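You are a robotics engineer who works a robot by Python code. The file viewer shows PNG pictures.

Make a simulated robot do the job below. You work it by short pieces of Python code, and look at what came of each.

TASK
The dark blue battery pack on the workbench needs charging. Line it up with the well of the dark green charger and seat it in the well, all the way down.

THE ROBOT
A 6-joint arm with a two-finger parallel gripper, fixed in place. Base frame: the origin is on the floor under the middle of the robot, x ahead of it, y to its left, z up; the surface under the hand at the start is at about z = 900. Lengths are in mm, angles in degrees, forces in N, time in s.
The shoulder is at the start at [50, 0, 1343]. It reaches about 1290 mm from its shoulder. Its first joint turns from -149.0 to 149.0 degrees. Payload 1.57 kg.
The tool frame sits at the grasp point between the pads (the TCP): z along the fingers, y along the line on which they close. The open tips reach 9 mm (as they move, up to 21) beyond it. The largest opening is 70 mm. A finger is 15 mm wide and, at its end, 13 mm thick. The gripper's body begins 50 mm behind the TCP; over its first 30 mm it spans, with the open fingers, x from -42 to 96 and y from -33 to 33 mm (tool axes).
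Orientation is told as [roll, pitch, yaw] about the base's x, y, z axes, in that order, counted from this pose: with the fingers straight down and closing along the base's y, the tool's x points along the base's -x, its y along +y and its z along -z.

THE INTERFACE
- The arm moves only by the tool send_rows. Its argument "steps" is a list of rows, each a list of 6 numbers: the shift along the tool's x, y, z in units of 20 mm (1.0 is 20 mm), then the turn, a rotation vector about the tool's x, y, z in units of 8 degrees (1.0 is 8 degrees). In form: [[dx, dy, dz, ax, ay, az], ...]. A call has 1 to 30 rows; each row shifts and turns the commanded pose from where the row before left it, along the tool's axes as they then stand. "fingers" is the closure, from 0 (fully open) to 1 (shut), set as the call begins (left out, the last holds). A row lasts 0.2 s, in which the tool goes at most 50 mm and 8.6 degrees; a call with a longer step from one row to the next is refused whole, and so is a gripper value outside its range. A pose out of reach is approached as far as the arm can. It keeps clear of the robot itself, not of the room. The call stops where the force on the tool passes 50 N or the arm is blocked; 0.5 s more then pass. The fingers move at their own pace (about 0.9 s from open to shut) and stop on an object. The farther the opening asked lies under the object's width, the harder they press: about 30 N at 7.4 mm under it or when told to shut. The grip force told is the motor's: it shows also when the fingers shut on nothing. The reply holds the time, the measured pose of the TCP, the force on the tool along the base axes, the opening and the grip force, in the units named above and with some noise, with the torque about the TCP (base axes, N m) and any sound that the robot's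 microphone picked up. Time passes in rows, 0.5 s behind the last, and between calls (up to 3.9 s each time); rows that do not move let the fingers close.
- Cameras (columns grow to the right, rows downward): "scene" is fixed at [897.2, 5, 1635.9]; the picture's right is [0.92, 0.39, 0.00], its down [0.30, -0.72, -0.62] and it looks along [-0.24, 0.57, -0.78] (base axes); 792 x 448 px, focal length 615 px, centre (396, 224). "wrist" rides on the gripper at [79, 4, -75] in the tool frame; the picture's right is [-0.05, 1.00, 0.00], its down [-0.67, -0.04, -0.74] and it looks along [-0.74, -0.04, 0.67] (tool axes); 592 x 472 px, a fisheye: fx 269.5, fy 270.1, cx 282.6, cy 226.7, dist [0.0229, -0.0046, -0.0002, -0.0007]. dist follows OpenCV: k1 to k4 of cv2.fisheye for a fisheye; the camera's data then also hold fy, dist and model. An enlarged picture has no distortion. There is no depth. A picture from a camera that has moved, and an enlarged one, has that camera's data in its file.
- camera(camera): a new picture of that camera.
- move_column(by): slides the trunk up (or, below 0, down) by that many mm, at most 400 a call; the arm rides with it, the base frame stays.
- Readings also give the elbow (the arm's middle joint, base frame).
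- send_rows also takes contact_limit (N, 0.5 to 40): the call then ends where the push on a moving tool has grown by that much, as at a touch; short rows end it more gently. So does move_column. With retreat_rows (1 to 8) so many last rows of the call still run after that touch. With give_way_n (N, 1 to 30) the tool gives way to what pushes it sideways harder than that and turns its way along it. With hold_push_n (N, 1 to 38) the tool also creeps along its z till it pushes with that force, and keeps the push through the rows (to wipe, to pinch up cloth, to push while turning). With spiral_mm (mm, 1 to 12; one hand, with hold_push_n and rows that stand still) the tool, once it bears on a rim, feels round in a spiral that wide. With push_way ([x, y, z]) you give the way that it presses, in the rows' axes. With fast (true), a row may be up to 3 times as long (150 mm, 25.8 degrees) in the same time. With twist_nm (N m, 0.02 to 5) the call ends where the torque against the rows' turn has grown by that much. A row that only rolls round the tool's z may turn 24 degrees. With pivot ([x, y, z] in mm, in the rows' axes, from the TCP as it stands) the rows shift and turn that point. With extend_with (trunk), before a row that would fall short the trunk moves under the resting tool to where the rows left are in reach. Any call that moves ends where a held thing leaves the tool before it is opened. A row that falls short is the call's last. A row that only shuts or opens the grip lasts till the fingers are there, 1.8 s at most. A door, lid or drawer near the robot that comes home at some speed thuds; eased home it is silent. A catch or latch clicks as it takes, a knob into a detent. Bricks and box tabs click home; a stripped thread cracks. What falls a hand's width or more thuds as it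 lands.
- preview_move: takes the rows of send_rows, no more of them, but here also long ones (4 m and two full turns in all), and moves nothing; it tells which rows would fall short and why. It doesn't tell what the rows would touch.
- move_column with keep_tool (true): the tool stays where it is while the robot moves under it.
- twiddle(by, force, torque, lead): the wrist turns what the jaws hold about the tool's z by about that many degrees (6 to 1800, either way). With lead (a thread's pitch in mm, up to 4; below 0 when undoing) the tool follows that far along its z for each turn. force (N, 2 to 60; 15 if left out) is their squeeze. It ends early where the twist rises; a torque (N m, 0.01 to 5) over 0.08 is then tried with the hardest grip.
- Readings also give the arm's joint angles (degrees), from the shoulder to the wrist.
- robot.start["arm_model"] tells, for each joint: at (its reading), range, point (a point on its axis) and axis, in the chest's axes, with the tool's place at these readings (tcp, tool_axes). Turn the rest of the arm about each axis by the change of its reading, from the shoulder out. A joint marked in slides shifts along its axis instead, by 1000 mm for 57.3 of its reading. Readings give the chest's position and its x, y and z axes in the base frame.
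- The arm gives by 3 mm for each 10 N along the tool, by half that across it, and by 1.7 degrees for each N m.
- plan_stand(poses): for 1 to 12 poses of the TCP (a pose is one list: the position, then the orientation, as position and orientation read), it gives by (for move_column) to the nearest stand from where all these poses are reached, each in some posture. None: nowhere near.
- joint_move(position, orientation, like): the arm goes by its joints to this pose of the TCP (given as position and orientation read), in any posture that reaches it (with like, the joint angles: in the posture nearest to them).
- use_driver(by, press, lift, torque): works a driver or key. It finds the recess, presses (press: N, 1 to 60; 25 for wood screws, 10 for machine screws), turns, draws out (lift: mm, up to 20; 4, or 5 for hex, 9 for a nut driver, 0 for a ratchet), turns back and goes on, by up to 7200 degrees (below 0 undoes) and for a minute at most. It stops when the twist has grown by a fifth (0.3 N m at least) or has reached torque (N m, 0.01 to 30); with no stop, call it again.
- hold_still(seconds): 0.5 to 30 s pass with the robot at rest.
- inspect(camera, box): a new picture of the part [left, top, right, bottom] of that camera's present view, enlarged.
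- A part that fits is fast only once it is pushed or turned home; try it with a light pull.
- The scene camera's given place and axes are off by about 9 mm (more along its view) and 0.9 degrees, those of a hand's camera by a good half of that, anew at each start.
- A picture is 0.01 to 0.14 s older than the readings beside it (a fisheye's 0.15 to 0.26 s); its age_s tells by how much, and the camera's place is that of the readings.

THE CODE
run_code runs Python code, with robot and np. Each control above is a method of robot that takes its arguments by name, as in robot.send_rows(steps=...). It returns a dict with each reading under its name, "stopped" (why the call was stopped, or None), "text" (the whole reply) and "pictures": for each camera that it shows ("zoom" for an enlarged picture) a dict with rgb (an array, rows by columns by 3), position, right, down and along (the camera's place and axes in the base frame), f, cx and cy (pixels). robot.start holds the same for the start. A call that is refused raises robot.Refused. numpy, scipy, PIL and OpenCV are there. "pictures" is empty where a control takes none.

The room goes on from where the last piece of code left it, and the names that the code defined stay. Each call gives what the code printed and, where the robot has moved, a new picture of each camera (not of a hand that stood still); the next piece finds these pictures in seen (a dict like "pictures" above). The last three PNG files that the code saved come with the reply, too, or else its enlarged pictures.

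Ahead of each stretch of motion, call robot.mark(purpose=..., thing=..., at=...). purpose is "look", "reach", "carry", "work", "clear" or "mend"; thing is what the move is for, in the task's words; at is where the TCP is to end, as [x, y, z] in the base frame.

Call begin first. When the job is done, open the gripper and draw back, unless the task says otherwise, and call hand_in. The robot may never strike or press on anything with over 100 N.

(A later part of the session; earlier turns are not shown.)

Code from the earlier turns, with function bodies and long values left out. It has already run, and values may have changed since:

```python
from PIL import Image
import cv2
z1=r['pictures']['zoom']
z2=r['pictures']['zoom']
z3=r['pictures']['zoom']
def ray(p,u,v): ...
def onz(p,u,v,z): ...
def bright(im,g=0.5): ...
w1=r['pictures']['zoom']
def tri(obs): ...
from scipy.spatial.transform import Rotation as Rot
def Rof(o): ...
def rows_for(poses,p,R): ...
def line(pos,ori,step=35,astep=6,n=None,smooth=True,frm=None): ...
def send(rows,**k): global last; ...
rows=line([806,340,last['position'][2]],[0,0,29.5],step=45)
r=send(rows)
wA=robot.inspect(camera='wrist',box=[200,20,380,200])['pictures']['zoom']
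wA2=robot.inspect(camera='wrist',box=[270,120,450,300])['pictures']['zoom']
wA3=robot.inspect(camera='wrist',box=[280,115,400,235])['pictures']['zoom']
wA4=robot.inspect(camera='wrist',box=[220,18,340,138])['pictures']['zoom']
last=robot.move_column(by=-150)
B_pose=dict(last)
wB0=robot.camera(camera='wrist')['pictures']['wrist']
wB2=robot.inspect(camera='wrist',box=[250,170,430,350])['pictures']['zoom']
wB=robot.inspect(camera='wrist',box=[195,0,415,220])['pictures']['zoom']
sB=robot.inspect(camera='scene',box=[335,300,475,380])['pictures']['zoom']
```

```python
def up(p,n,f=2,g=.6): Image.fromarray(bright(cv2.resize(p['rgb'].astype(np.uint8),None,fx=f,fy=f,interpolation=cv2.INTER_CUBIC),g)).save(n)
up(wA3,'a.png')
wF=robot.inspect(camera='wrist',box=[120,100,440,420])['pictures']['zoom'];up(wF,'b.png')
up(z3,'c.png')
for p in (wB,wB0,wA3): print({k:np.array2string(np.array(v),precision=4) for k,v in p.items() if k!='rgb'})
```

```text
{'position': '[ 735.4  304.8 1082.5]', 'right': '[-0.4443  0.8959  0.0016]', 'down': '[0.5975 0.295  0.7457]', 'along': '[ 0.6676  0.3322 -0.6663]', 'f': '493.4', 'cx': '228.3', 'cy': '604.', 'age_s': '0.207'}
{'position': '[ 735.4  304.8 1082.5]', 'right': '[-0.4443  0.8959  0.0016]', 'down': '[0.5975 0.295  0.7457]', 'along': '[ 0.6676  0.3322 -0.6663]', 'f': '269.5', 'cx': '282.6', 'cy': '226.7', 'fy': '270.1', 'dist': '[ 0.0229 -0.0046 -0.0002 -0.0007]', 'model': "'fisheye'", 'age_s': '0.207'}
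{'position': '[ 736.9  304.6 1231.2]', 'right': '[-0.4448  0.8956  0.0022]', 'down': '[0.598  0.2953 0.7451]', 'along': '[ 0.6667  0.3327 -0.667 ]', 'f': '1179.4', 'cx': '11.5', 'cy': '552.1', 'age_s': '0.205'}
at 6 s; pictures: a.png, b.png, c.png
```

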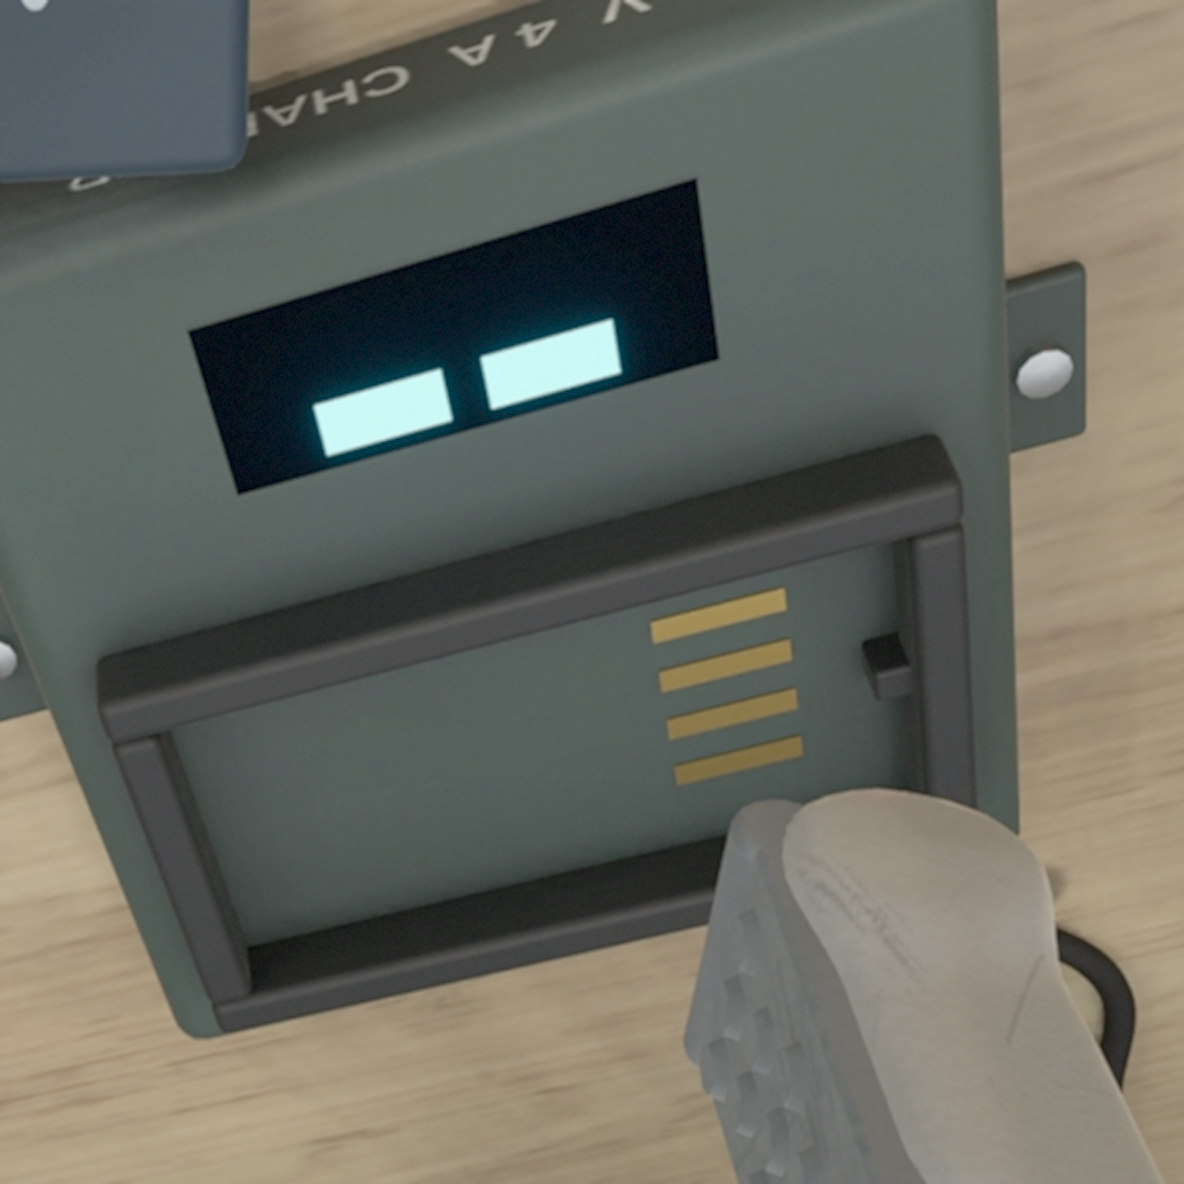

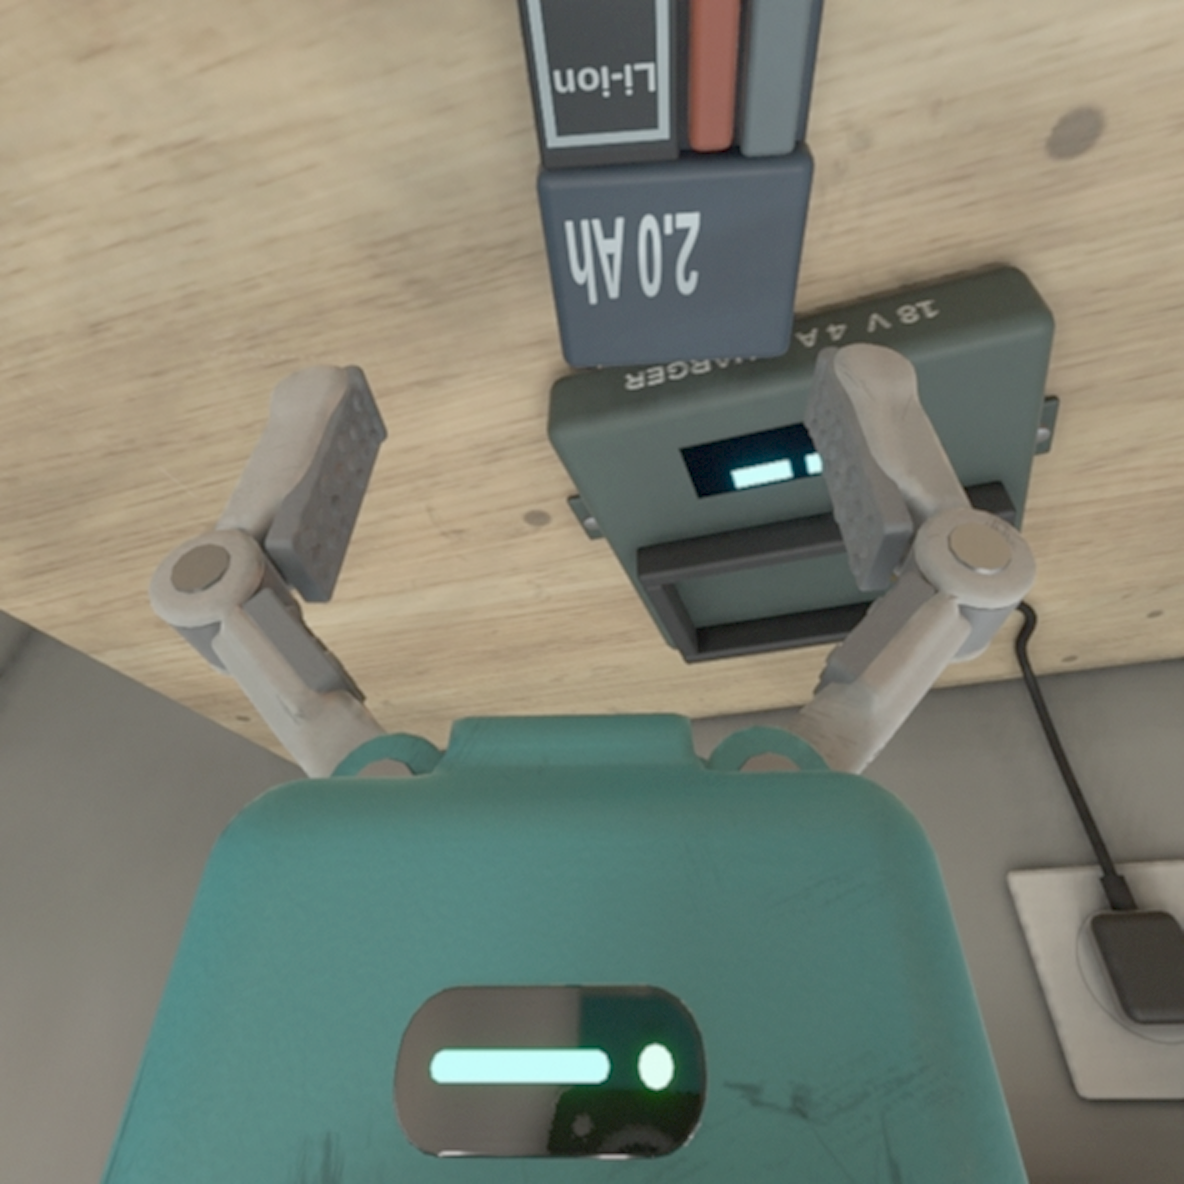

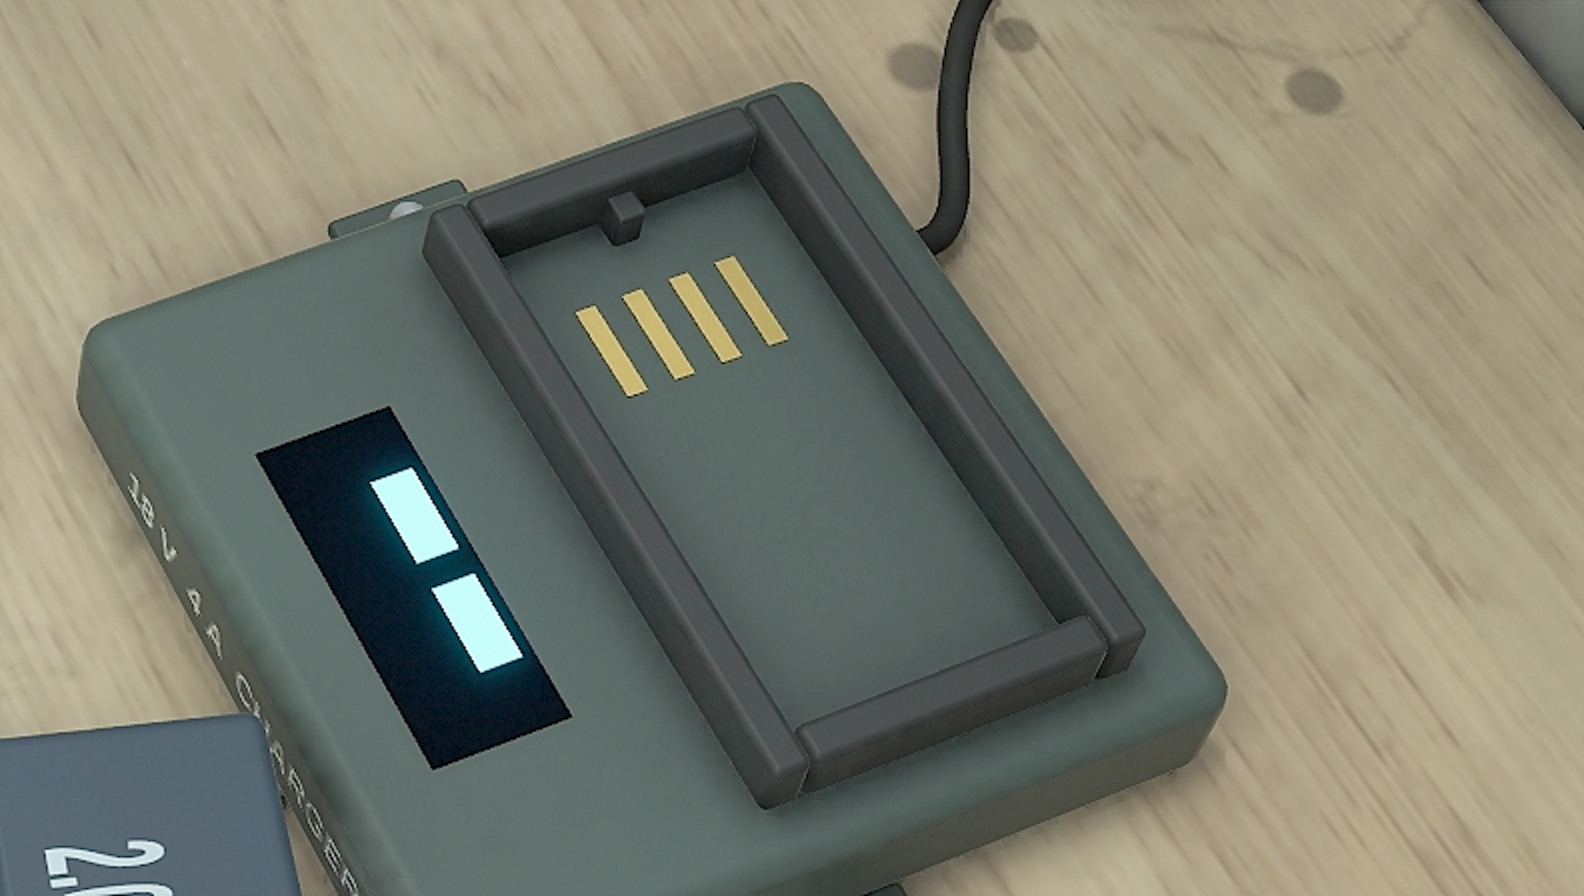

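```python
from scipy.optimize import least_squares
h=lambda u,v:((u-.5)/2,(v-.5)/2)
# mount (tool frame) from the camera data
RB=Rof(B_pose['orientation']);pB=np.array(B_pose['position'])
def CM(p): return np.array([p['right'],p['down'],p['along']],float).T
Mr=RB.T@CM(wB0);Mt=RB.T@(wB0['position']-pB);print(Mt,np.array2string(Mr,precision=4))
def isscene(p): return np.linalg.norm(np.array(p['position'])-[897.2,5,1635.9])<1
def cam(p,c):
    k=c[:6] if isscene(p) else c[6:12]
    C=CM(p);return np.array(p['position'])+C@k[:3],C@Rot.from_rotvec(np.radians(k[3:])).as_matrix()
def proj(p,c,X):
    o,C=cam(p,c);q=(np.asarray(X)-o)@C;return np.stack([p['cx']+p['f']*q[...,0]/q[...,2],p['cy']+p['f']*q[...,1]/q[...,2]],-1)
def fix(p,c):
    o,C=cam(p,c);d=dict(p);d.update(position=o,right=C[:,0],down=C[:,1],along=C[:,2]);return d
OBS={
'D1':[(z3,*h(255,454)),(wA3,*h(697,179)),(w1,329,267)],
'D2':[(z3,*h(390,406)),(wA3,*h(719,358)),(w1,365,283)],
'D3':[(z3,*h(573,716)),(wA3,*h(238,494)),(w1,298,326),(wB2,197,242)],
'D4':[(z3,*h(433,770)),(wA3,*h(189,331)),(w1,261,311),(wB2,176,188)],
'C1':[(z3,*h(576,312)),(wA3,*h(784,588))],'C2':[(z3,*h(628,397)),(wA3,*h(650,623))],
'C3':[(z3,*h(734,256)),(wA3,*h(803,755))],'C4':[(z3,*h(789,339)),(wA3,*h(677,786))],
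'L1':[(z2,216,207),(wA4,*h(566,297))],'L2':[(z2,381,189),(wA4,*h(588,692))],'L3':[(z2,395,274),(wA4,*h(420,703))],'L4':[(z2,227,292),(wA4,*h(374,310))],
'M1':[(sB,141,212),(wB,*h(542,397))],'M2':[(sB,333,184),(wB,*h(546,792))],'M3':[(sB,349,279),(wB,*h(378,804))],'M4':[(sB,155,308),(wB,*h(325,418))],
'K1':[(z1,219,153),(w1,312,148),(wA,547,221),(wB,*h(1108,783))],
'K2':[(z1,124,187),(w1,212,97),(wA,541,31),(wB,*h(1166,360)),(sB,248,21)],
'K3':[(z1,538,365),(wA,223,533),(wB2,25,262)],
'K4':[(z3,*h(1314,91)),(wA2,480,322),(wF,*h(1156,614))]}
SYM=[(h(200,568),h(979,547),None),(h(386,433),h(806,420),35.3),(h(329,600),h(862,590),35.3)]
def solve(OBS):
    names=list(OBS);X0=np.array([tri(OBS[n])[0] for n in names])
    S0=np.array([[10,50,-20],[-7,35,9],[-7,35,-20.]])
    def res(x):
        c=x[:12];S=x[12:21].reshape(3,3);X=x[21:].reshape(-1,3);r=list(c/np.array([5,5,8,.55,.55,.55,3,3,4,.33,.33,.33]))
        for n,P in zip(names,X):
            for p,u,v in OBS[n]:
                dist=np.linalg.norm(P-p['position']); sig=np.hypot(.7,(0.1 if isscene(p) else 0.4)*p['f']/dist)
                r+=list((proj(p,c,P)-[u,v])/sig)
        for (a,b,y),s in zip(SYM,S):
            r+=list((proj(wF,c,pB+RB@(s*[1,-1,1]))-a)/1.)+list((proj(wF,c,pB+RB@s)-b)/1.)
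            if y:r+=[(s[1]-y)/.6,(s[0]+7.5)/1.]
        r+=[(S[1,2]-9)/1.]
        r+=list((proj(sB,c,pB+RB@(S[0]*[1,-1,1]))-[541,310])/4)
        for g in 'DCLMK':
            zz=X[[i for i,n in enumerate(names) if n[0]==g],2];r+=list((zz-zz.mean())/.2)
        zz=X[[i for i,n in enumerate(names) if n[0] in 'LM'],2];r+=list((zz-zz.mean())/.3)
        return np.array(r)
    s=least_squares(res,np.r_[np.zeros(12),S0.ravel(),X0.ravel()],loss='soft_l1')
    print('cost',s.cost,len(s.fun),'c',np.array2string(s.x[:12],precision=2),s.x[12:21]); print('sd',np.array2string(np.sqrt(np.diag(np.linalg.inv(s.jac.T@s.jac)))[:12],precision=2))
    return s.x[:12],dict(zip(names,s.x[21:].reshape(-1,3)))
c,PT=solve(OBS)
for n in PT:print(n,PT[n])
ang=lambda d:np.degrees(np.arctan2(d[1],d[0]))
print('pack',ang(PT['L2']-PT['L1']+PT['L3']-PT['L4']),ang(PT['M2']-PT['M1']+PT['M3']-PT['M4']),'charger',ang(PT['D1']-PT['D4']+PT['D2']-PT['D3']))
zt=PT['K1'][2];zl=PT['M1'][2]
f=fix(wB,c)
print('foot near',onz(f,*h(318,272),zt+2),onz(f,*h(752,227),zt+2))
print('body near',onz(f,*h(300,340),zl-6),onz(f,*h(800,290),zl-6))
print('hump',[onz(f,*h(*q),zl+2) for q in [(363,850),(747,825),(400,1100),(712,1085)]])
print('scene foot',onz(fix(sB,c),130,420,zt),onz(fix(sB,c),527,358,zt),[onz(fix(z2,c),*q,zt) for q in [(195,383),(603,337)]])
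```

```text
[ 79.9   5.9 -75.1] [[-0.0545 -0.6653 -0.7446]
 [ 0.9985 -0.0375 -0.0396]
 [-0.0016 -0.7457  0.6663]]
cost 731.7828920001001 165 c [  9.14 -56.98 -79.01   1.04  -0.49  -0.75   1.34  90.75 -88.85   0.33
  -0.22   0.01] [  11.3   47.9 -154.2   -7.6   37.7 -114.3   -6.6   38.9 -149.2]
sd [5.44 9.78 9.86 0.54 0.38 0.25 0.39 8.3  8.03 0.15 0.18 0.15]
D1 [ 823.4  447.1 1060.7]
D2 [ 842.5  466.7 1060.7]
D3 [ 891.4  418.1 1060.7]
D4 [ 872.3  398.3 1060.7]
C1 [ 867.8  495.7 1067.2]
C2 [ 881.7  481.5 1067.2]
C3 [ 891.1  519.6 1067.2]
C4 [ 905.2  505.5 1067.2]
L1 [ 773.4  315.1 1074.9]
L2 [ 809.3  336.3 1074.9]
L3 [ 820.9  316.3 1074.9]
L4 [ 785.   295.3 1074.9]
M1 [ 721.4  322.4 1075.1]
M2 [ 756.4  345.2 1075.1]
M3 [ 768.6  325.7 1075.1]
M4 [ 733.9  303.1 1075.1]
K1 [ 752.   447.  1028.9]
K2 [ 709.1  401.6 1028.8]
K3 [ 964.9  387.  1029. ]
K4 [ 986.2  636.9 1028.8]
pack 30.366278204774527 33.09354763792271 charger 135.10006967379658
foot near [ 750.1  292.7 1030.9] [ 721.6  341.3 1030.9]
body near [ 751.6  295.1 1069.1] [ 724.8  340.6 1069.1]
hump [array([ 798.6,  322.1, 1077.1]), array([ 771.4,  368.8, 1077.1]), array([ 839.7,  345.9, 1077.1]), array([ 812.3,  393.6, 1077.1])]
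scene foot [ 728.5  297.3 1028.9] [ 803.1  346.4 1028.9] [array([ 779.1,  289.4, 1028.9]), array([ 870.6,  343.2, 1028.9])]
at 6 s; pictures: none, as the robot has not moved
```

```python
_ls=least_squares
import scipy.optimize as so
def least_squares(f,x0,loss=None,**k):
    global SOL
    SOL=so.least_squares(f,x0,method='lm');return SOL
c,PT=solve(OBS)
print(np.round(SOL.fun,1))
for n in PT:print(n,PT[n])
print('pack',ang(PT['L2']-PT['L1']+PT['L3']-PT['L4']),ang(PT['M2']-PT['M1']+PT['M3']-PT['M4']),'charger',ang(PT['D1']-PT['D4']+PT['D2']-PT['D3']))
zt=PT['K1'][2];zl=PT['M1'][2]
f=fix(wB,c)
print('foot near',onz(f,*h(318,272),zt+2),onz(f,*h(752,227),zt+2))
print('body near',onz(f,*h(300,340),zl-6),onz(f,*h(800,290),zl-6))
print('hump',[onz(f,*h(*q),zl+2) for q in [(363,850),(747,825),(400,1100),(712,1085)]])
print('scene foot',onz(fix(sB,c),130,420,zt),onz(fix(sB,c),527,358,zt),[onz(fix(z2,c),*q,zt) for q in [(195,383),(603,337)]])
```

```text
cost 7093.2369251730315 165 c [ 32.6  170.16  28.53  14.91  -3.66  -6.57   8.02  15.08 -61.35  -2.29
  -2.21   1.48] [ 15.8  63.7 -68.4 -13.9  47.2 -13.    1.3  45.6 -68.9]
sd [2.18 1.74 1.69 0.13 0.15 0.09 0.26 0.93 1.37 0.05 0.07 0.07]
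[  6.5  34.    3.6  27.1  -6.6 -11.9   2.7   5.  -15.3  -7.   -6.7   4.5
   7.1   0.2   4.6 -11.1  -6.1   2.7   8.1   7.4  12.5 -13.5  -4.4   0.
  -0.6   2.1   2.9  -7.2  -0.1  -4.8  -0.6  16.2  -3.   -4.9  -3.8  -3.7
   1.2  -1.5  -6.1  18.2  -0.3  -2.1  -2.8   0.5  -1.1  -5.2  -7.3   2.3
   0.9   5.9   7.5  -1.3  -0.    2.3   3.1   0.4  -8.3  -7.2 -10.7  16.9
  -0.7   1.2   2.3   1.3  -3.3   0.9   2.3   7.5 -12.2  -6.7  -9.4  25.7
   5.3   0.   -2.5 -11.9   5.3   5.3  11.1 -20.    3.    3.7   9.5 -13.8
   1.   -0.7  -2.3  -2.1  10.4  16.6   1.2   2.    8.3 -18.4   3.   11.5
   0.2  -1.1   2.6   8.7  -1.  -20.4  -6.4  15.7   0.5  -4.3   0.4  25.6
  17.2 -13.1  18.    3.6 -11.9 -21.7 -14.2  13.6 -22.7  10.6  -2.1   1.7
   0.9  -6.8  10.2  -2.2  -6.5  -8.1  19.8  -6.4   2.    4.3  -8.   -1.8
  17.1   8.8 -22.    9.3  -9.7   0.6   5.7  -0.4  -6.   -1.2  -3.1   3.2
   1.1  -2.3   2.9   2.3  -2.8  -1.5   2.9   1.4  -2.8   3.9  -4.6  11.7
 -11.   -6.8  -3.3  -3.8  -7.2   4.3   7.2   6.2   3.4]
D1 [ 801.3  430.3 1010.9]
D2 [ 817.4  449.7 1011.9]
D3 [ 866.3  401.1 1010.7]
D4 [ 850.4  381.8 1009.6]
C1 [ 839.3  461.7 1037.4]
C2 [ 853.2  448.  1037. ]
C3 [ 858.1  485.4 1038.2]
C4 [ 872.   472.  1037.8]
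L1 [763.9 310.4 992. ]
L2 [796.3 333.4 993. ]
L3 [809.9 312.8 992.9]
L4 [777.7 289.9 991.9]
M1 [717.6 311.9 995.3]
M2 [747.3 336.9 996.2]
M3 [761.8 317.2 995.9]
M4 [732.5 292.3 995.1]
K1 [735.  435.  973.4]
K2 [694.1 391.1 971.7]
K3 [934.3 378.6 974.9]
K4 [917.3 692.1 970.4]
pack 35.3706117954139 40.24011557835325 charger 135.26331041309902
foot near [724.7 288.3 975.4] [701.  332.8 975.4]
body near [728.7 288.9 989.3] [702.8 337.4 989.3]
hump [array([780.1, 315.1, 997.3]), array([753.2, 365.9, 997.3]), array([827. , 339.3, 997.3]), array([799.3, 392. , 997.3])]
scene foot [733.5 281.7 973.4] [792.3 336.4 973.4] [array([780. , 277.3, 973.4]), array([853.3, 337.5, 973.4])]
at 6 s; pictures: none, as the robot has not moved
```

```python
c0=np.zeros(12)
for n in OBS:
    X,e=tri(OBS[n]);print(n,X,e,[proj(p,c0,X)-[u,v] for p,u,v in OBS[n]])
for a,b,y in SYM:
    o,d=ray(wF,*a);o2,d2=ray(wF,*b)
    o=RB.T@(o-pB);d=RB.T@d;d2=RB.T@d2
    print(o+d*((-(y or 50)-o[1])/d[1]),o+d2*(((y or 50)-o[1])/d2[1]))
print(proj(sB,c0,pB+RB@[10,-50,-20]))
```

```text
D1 [825.5 448.1 940.3] [3.8, 3.8, 1.8] [array([10.4,  0.3]), array([ 10., -13.]), array([-3.,  1.])]
D2 [844.9 467.  940.4] [3.1, 3.5, 1.5] [array([8.4, 1.3]), array([  9.1, -10.5]), array([-2.2,  1.5])]
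D3 [893.5 418.5 939.6] [2.7, 2.9, 1.7, 1.5] [array([ 7.7, -1.1]), array([ 3.9, -9.8]), array([-2.6, -0.9]), array([0.5, 4.8])]
D4 [873.9 399.1 939.6] [3.1, 3.3, 1.5, 1.3] [array([ 8.7, -2. ]), array([  3. , -12.6]), array([-2.5, -0.5]), array([0.4, 4.6])]
C1 [868.5 491.4 952.8] [0.0, 0.0] [array([ 0. , -0.1]), array([-0.2, -0. ])]
C2 [882.5 478.5 951.4] [0.5, 0.5] [array([ 0.5, -1.2]), array([-1.3, -1.2])]
C3 [892.4 515.9 951.1] [0.4, 0.4] [array([-0.3,  0.9]), array([0.8, 0.8])]
C4 [906.6 503.  949.9] [0.0, 0.0] [array([ 0. , -0.1]), array([-0.1, -0. ])]
L1 [773.1 315.5 959.1] [5.0, 5.0] [array([18.7, -6.7]), array([ -5.7, -27.9])]
L2 [809.1 335.3 961.3] [4.1, 4.1] [array([13.9, -8.3]), array([ -6.1, -17.2])]
L3 [820.5 316.2 958.9] [4.4, 4.4] [array([15.3, -8.5]), array([ -6.9, -18.3])]
L4 [784.3 296.2 957.1] [5.1, 5.1] [array([19.4, -6.5]), array([ -6.8, -27.9])]
M1 [ 736.1  306.3 1007.9] [10.9, 10.9] [array([ 47.9, -24.6]), array([ -33.6, -127.4])]
M2 [ 763.2  323.7 1005.4] [3.8, 3.8] [array([ 11.5, -14.9]), array([-15.6, -20.2])]
M3 [773.6 312.2 994.4] [5.9, 5.9] [array([ 20.4, -20.4]), array([-20.3, -29.4])]
M4 [744.8 295.1 991.5] [11.6, 11.6] [array([ 52.6, -22.2]), array([ -35. , -109.6])]
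K1 [755.3 446.9 908.5] [5.6, 1.4, 4.8, 1.6] [array([8.5, 2.9]), array([-2.4,  1. ]), array([  7.1, -12.7]), array([5.2, 0.3])]
K2 [710.2 402.1 908.6] [5.2, 2.0, 6.8, 3.2, 5.1] [array([8.3, 2.1]), array([-4. ,  0.6]), array([ 11.1, -25.4]), array([ 13.8, -11.4]), array([20.8,  3.6])]
K3 [966.4 387.1 910. ] [2.5, 3.3, 1.1] [array([ 3.6, -2.8]), array([-1. , -5.5]), array([-1.4,  2.6])]
K4 [947.8 718.5 875.2] [66.2, 29.6, 37.3] [array([ -86.7, -123.5]), array([-48.6,   8.8]), array([-40.1,  -6.9])]
[  4.  -50.  -26.6] [ -0.6  50.  -24.2]
[ -6.  -35.3   5. ] [-9.8 35.3  7.8]
[ -2.9 -35.3 -27.9] [ -5.2  35.3 -27.4]
[569.5 364.5]
at 6 s; pictures: none, as the robot has not moved
```

```python
last=robot.hold_still(seconds=1.0);print(last['text'])
B_pose=dict(last)
wBo,sBo=wB,sB
wB=robot.inspect(camera='wrist',box=[230,0,450,220])['pictures']['zoom']
sB=robot.inspect(camera='scene',box=[320,290,470,375])['pictures']['zoom']
up(wB,'a.png');up(sB,'b.png')
```

```text
t: 6.7
position: [807.9, 339.1, 1007.3]
orientation: [0.0, 0.0, 29.5]
wrist_force: [-0.8, -0.6, 0.5]
mean force: [-0.1, 0.07, 0.16]
moment: [-0.01, -0.02, 0.0]
opening: 69.8
gripper_force: 0.0
joint angles: [-24.1, 0.0, 10.3, 9.7, 0.1, -90.0, -5.3]
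elbow: [716.8, 298.0, 1193.8]
trunk travel left (down, up): [-688.0, 282.0]
chest position: [0.4, 0.3, 1193.6]
chest axes: [[1.0, 0.0, -0.0001], [0.0, 1.0, -0.0001], [0.0001, 0.0001, 1.0]]
at 7 s; pictures: scene, wrist, a.png, b.png
```

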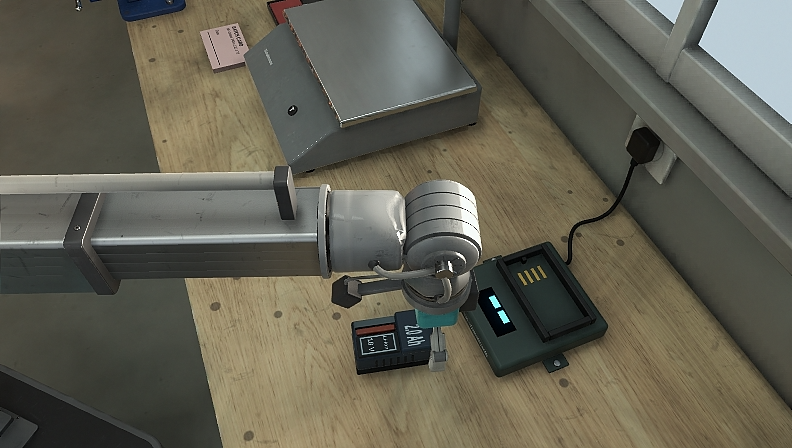

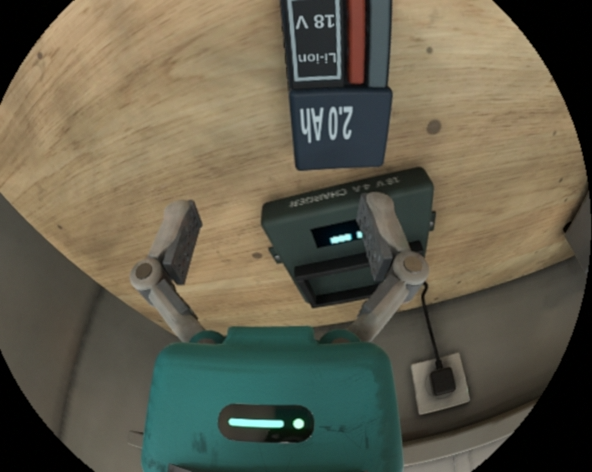

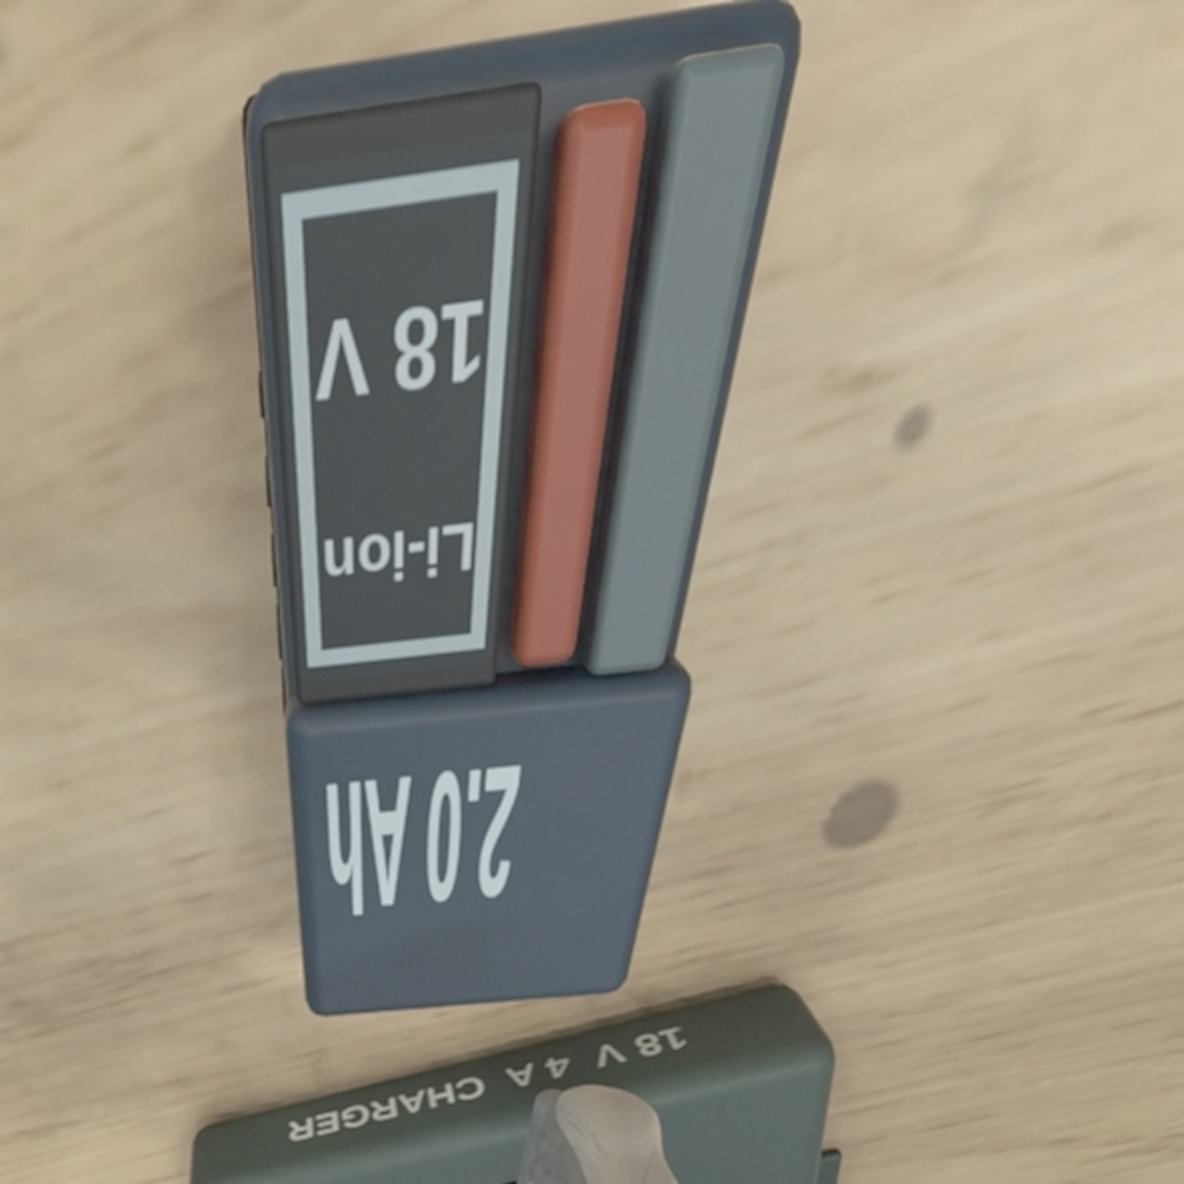

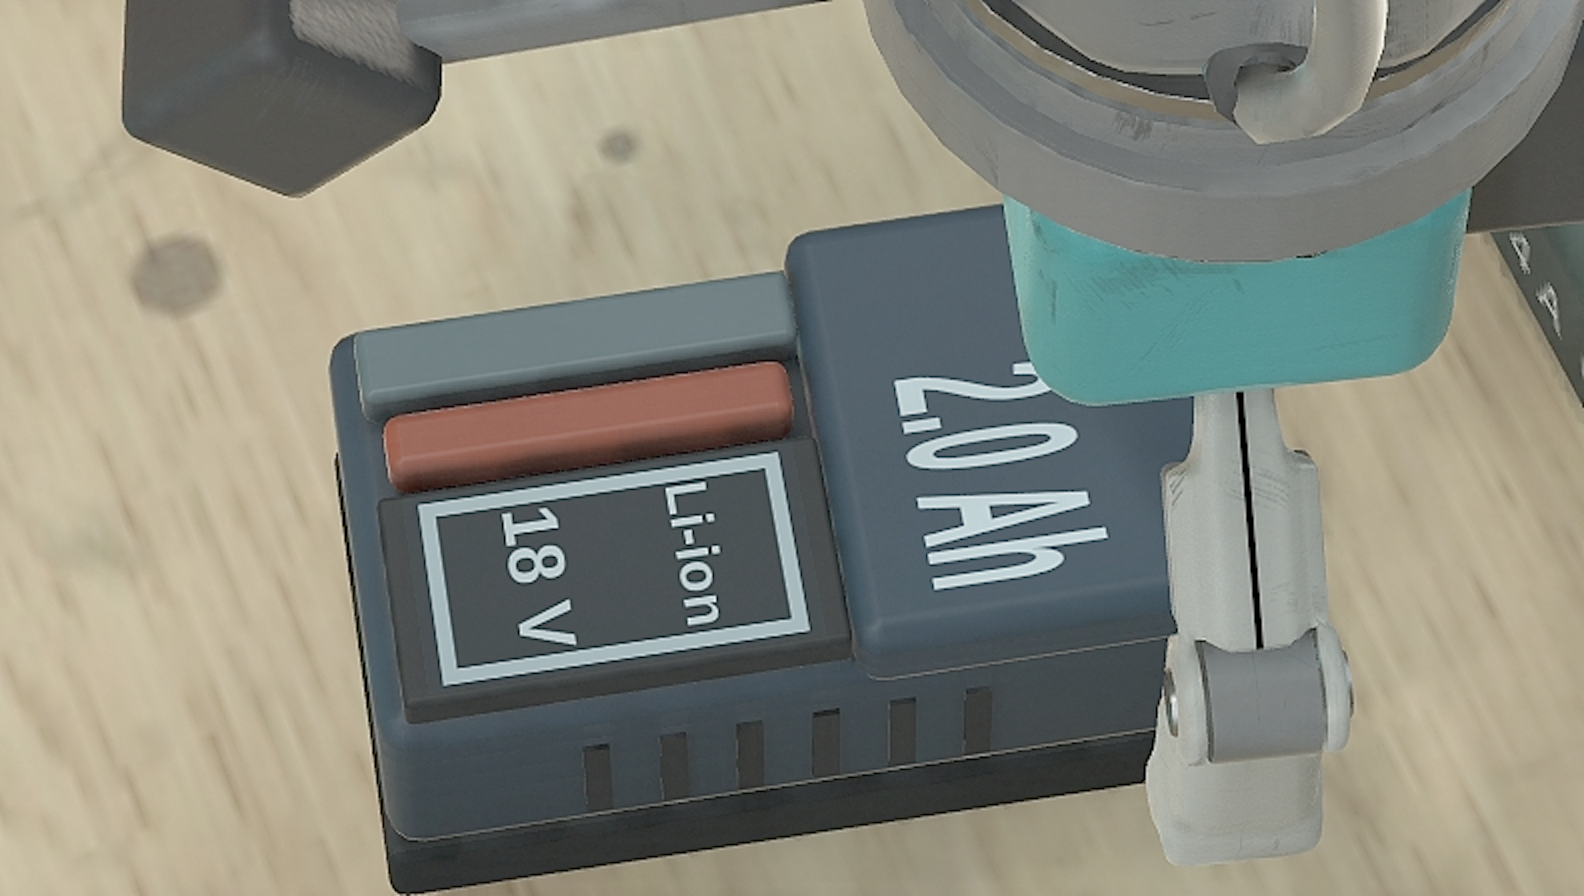

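```python
OBS.pop('K4')
OBS.update({'M1':[(sB,*h(418,505)),(wB,*h(519,158))],'M2':[(sB,*h(778,451)),(wB,*h(484,646))],'M3':[(sB,*h(809,629)),(wB,*h(308,668))],'M4':[(sB,*h(444,686)),(wB,*h(280,195))],
'K1':[(z1,219,153),(w1,312,148),(wA,547,221),(wB,*h(860,814))],
'K2':[(z1,124,187),(w1,212,97),(wA,541,31),(wB,*h(912,427)),(sB,*h(618,146))]})
sB_new=sB; sB=sBo
c,PT=solve(OBS)
print(np.round(SOL.fun,1))
for n in PT:print(n,PT[n])
print('pack',ang(PT['L2']-PT['L1']+PT['L3']-PT['L4']),ang(PT['M2']-PT['M1']+PT['M3']-PT['M4']),'charger',ang(PT['D1']-PT['D4']+PT['D2']-PT['D3']))
print([proj(wBo,c,PT[n])*2 for n in ('L1','L2','L3','L4')])
```

```text
cost 40.42418975689729 158 c [11.67 -1.17 11.24 -0.48 -0.25 -0.17 -0.2   0.29  3.07  0.91  0.44 -0.12] [  7.1  45.5 -27.1  -8.2  35.1   8.7  -7.1  35.8 -23.7]
sd [2.33 2.66 1.88 0.19 0.15 0.1  0.16 0.94 1.44 0.05 0.06 0.07]
[ 2.3 -0.2  1.4 -0.9 -0.5 -0.3 -0.1  0.1  0.8  2.7  1.3 -0.4  0.5  0.3
  0.6 -0.5 -0.2 -0.  -0.5  0.8  0.4  0.1  1.1  0.9  0.  -0.1  0.9  0.8
 -0.4  1.3 -0.6 -1.8  0.3 -0.4  0.4  0.2 -0.3  1.4 -0.5 -1.7 -0.1  0.5
  0.6  0.4  0.   0.3  0.4  0.  -0.2  0.3  0.3  0.5 -0.2  0.2  0.2  0.5
  0.9 -0.2 -0.2 -1.2  0.4 -0.2 -0.2 -0.7  0.6 -0.5 -0.7 -1.   0.9 -0.2
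 -0.2 -1.2 -1.  -0.1 -0.2  1.  -0.6  0.1  0.   1.   0.   0.2  0.4  0.
 -0.6  0.2  0.3  0.7 -0.5 -0.1  0.3  0.1  1.3 -0.8 -1.6  0.8 -0.4  0.7
 -1.  -0.2  1.4 -1.8 -1.7  1.6  0.2 -0.9  0.2 -0.6 -1.1  0.5  0.3 -0.9
  0.7  0.9  0.4 -0.6 -0.4  0.5 -0.2 -0.7 -0.4 -0.7 -0.2  1.4 -0.6 -1.3
  0.9  0.4 -0.3 -1.   1.   0.1  0.  -0.1 -0.1  0.   0.1 -0.  -0.1  0.
  0.  -0.1  0.  -0.  -0.1  0.1  0.1  0.  -0.1  0.1  0.   0.  -0.   0.
 -0.  -0.1  0.   0. ]
D1 [828.7 453.1 927.1]
D2 [848.3 472.6 927.1]
D3 [898.  423.7 927. ]
D4 [878.3 403.8 927. ]
C1 [874.5 506.4 927.4]
C2 [888.8 491.9 927.4]
C3 [898.7 530.7 927.4]
C4 [913.1 516.3 927.4]
L1 [776.3 319.3 944.5]
L2 [813.2 340.4 944.5]
L3 [824.8 320.1 944.4]
L4 [787.8 299.2 944.5]
M1 [722.6 327.  944.4]
M2 [758.7 349.9 944.4]
M3 [771.1 330.3 944.5]
M4 [735.3 307.3 944.5]
K1 [756.3 451.6 896.9]
K2 [712.  405.9 896.9]
K3 [972.2 392.1 896.9]
pack 29.670840667449063 32.57228195188803 charger 135.2889738334719
[array([408.4, 621.5]), array([432.4, 925.8]), array([283.3, 933. ]), array([222.6, 632.7])]
at 7 s; pictures: none, as the robot has not moved
```

```python
zt=PT['K1'][2];zl=PT['M1'][2]
def Rz(a): return Rot.from_euler('z',a,degrees=True).as_matrix()
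def frame(g,PT):
    P=[PT[g+str(i)] for i in (1,2,3,4)];return np.mean(P,0),ang(P[1]-P[0]+P[2]-P[3])
oL,aL=frame('L',PT);oM,aM=frame('M',PT)
def ortho(p,o,a,z,xr,yr,s=8):
    xs=np.arange(xr[0],xr[1],1/s);ys=np.arange(yr[1],yr[0],-1/s);X,Y=np.meshgrid(xs,ys)
    W=np.stack([X,Y,0*X],-1)@Rz(a).T+[o[0],o[1],z]
    uv=proj(p,c,W).astype(np.float32)
    im=bright(cv2.remap(p['rgb'].astype(np.uint8),uv[...,0],uv[...,1],cv2.INTER_CUBIC),.55).copy()
    for x in range(int(np.ceil(xr[0]/10))*10,int(xr[1]),10):
        u=int((x-xr[0])*s);cv2.putText(im,str(x),(u-8,14),0,.45,(255,0,0),1)
        for y in range(int(np.ceil(yr[0]/10))*10,int(yr[1]),10):
            v=int((yr[1]-y)*s);cv2.circle(im,(u,v),1,(255,0,0),-1);cv2.putText(im,str(y),(0,v+4),0,.45,(255,0,0),1)
    return im
Image.fromarray(np.vstack([ortho(wA4,oL,aL,zl-2,(-45,95),(-25,55),7),ortho(wB,oM,aM,zl-2,(-45,95),(-25,55),7)])).save('a.png')
Image.fromarray(np.vstack([ortho(z2,oL,aL,zt,(-45,95),(-25,55),7),ortho(wA4,oL,aL,zt+1,(-45,95),(-25,55),7)])).save('b.png')
oC=np.mean([PT['C%d'%i] for i in (1,2,3,4)],0);aC=135.29
Image.fromarray(np.vstack([ortho(z3,oC,aC,940,(-105,45),(-45,45),7),ortho(wA3,oC,aC,940,(-105,45),(-45,45),7)])).save('c.png')
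```

```text
at 7 s; pictures: a.png, b.png, c.png
```

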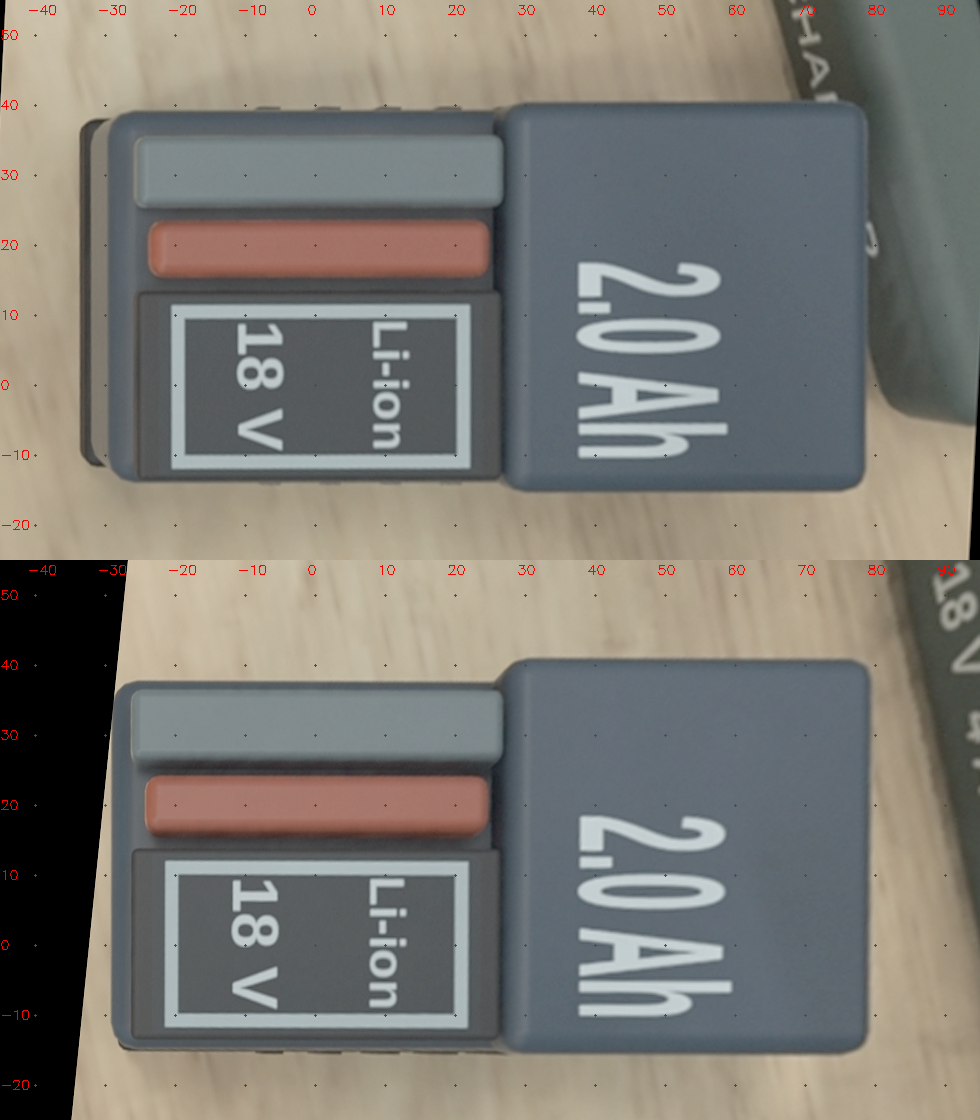

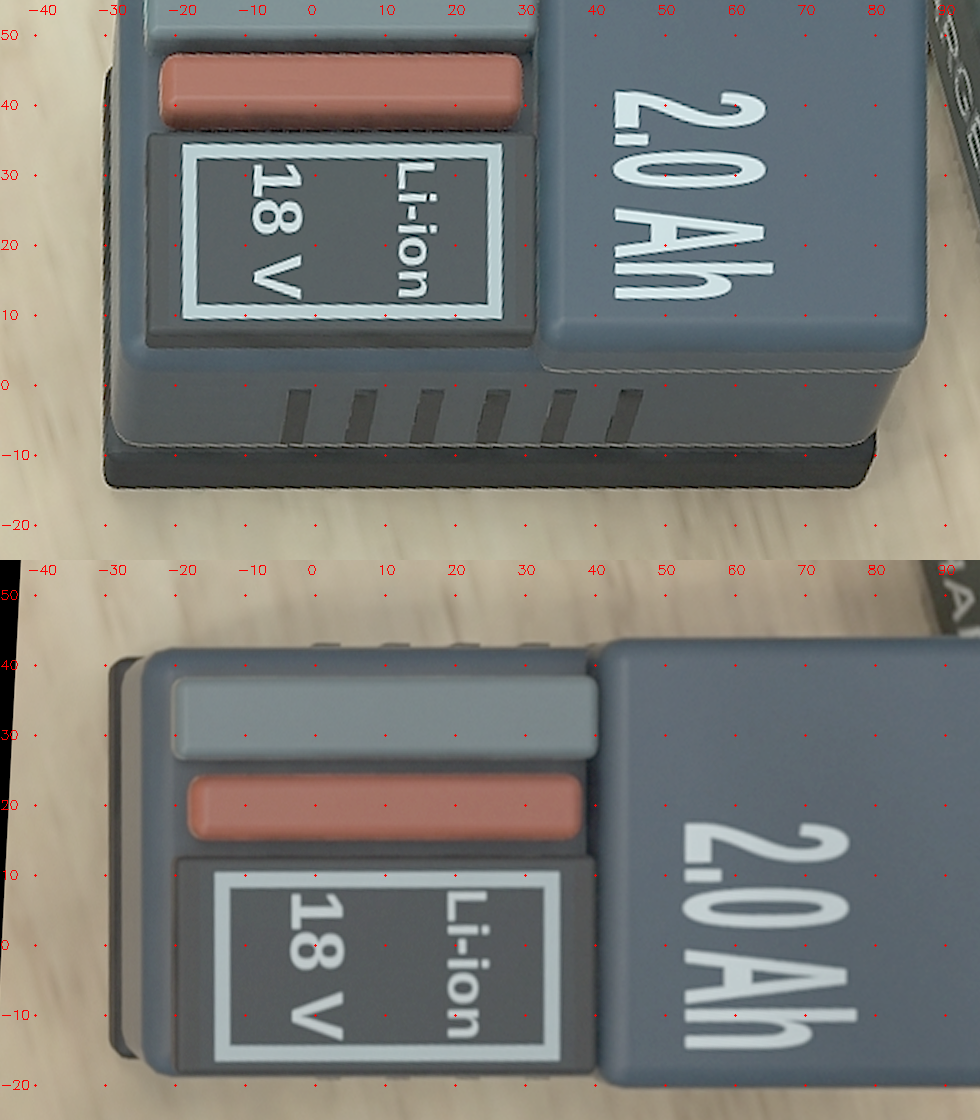

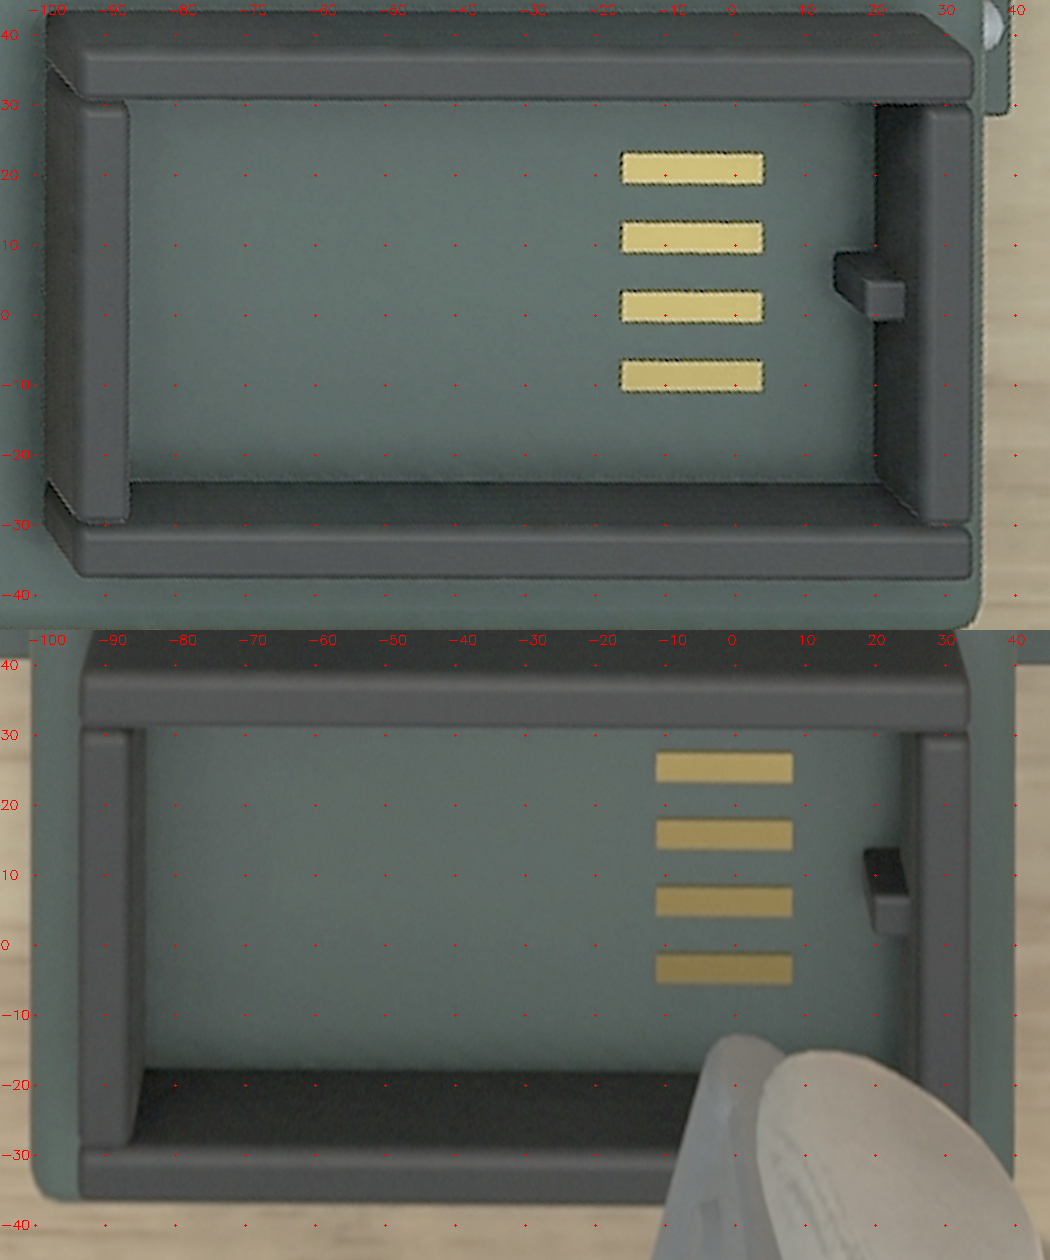

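```python
pc=oM+Rz(aM)@[24.7,12.8,0];wc=oC+Rz(aC)@[-30.2,0,0];print(pc,aM,wc)
robot.mark(purpose='reach',thing='dark blue battery pack',at=[float(pc[0]),float(pc[1]),932])
r=send(line([pc[0],pc[1],last['position'][2]],[0,0,aM],n=4)+[[0]*6])
C_pose=dict(last)
wC=robot.inspect(camera='wrist',box=[170,0,400,230])['pictures']['zoom']
up(wC,'a.png')
print([proj(wC,c,PT[n])*2+.5 for n in ('M1','M2','M3','M4')])
```

```text
[760.8 352.7 944.4] 32.57228195188803 [915.2 490.1 927.4]
t: 7.9
position: [760.1, 350.8, 1007.1]
orientation: [0.0, -0.1, 32.6]
wrist_force: [1.1, 0.7, 0.3]
moment: [0.02, 0.01, -0.02]
opening: 69.8
gripper_force: 0.0
joint angles: [-26.4, 0.0, 9.2, 8.7, 0.0, -89.9, -6.2]
elbow: [668.0, 308.3, 1195.7]
joints allow a turn about the tool's z of: [170.0, -160.0]
trunk travel left (down, up): [-688.0, 282.0]
chest position: [0.4, 0.3, 1193.6]
chest axes: [[1.0, 0.0, -0.0002], [0.0, 1.0, -0.0001], [0.0002, 0.0001, 1.0]]
[array([537.7, 505.1]), array([558.6, 841.5]), array([403.6, 847.7]), array([339.5, 516.1])]
at 8 s; pictures: scene, wrist, a.png
```

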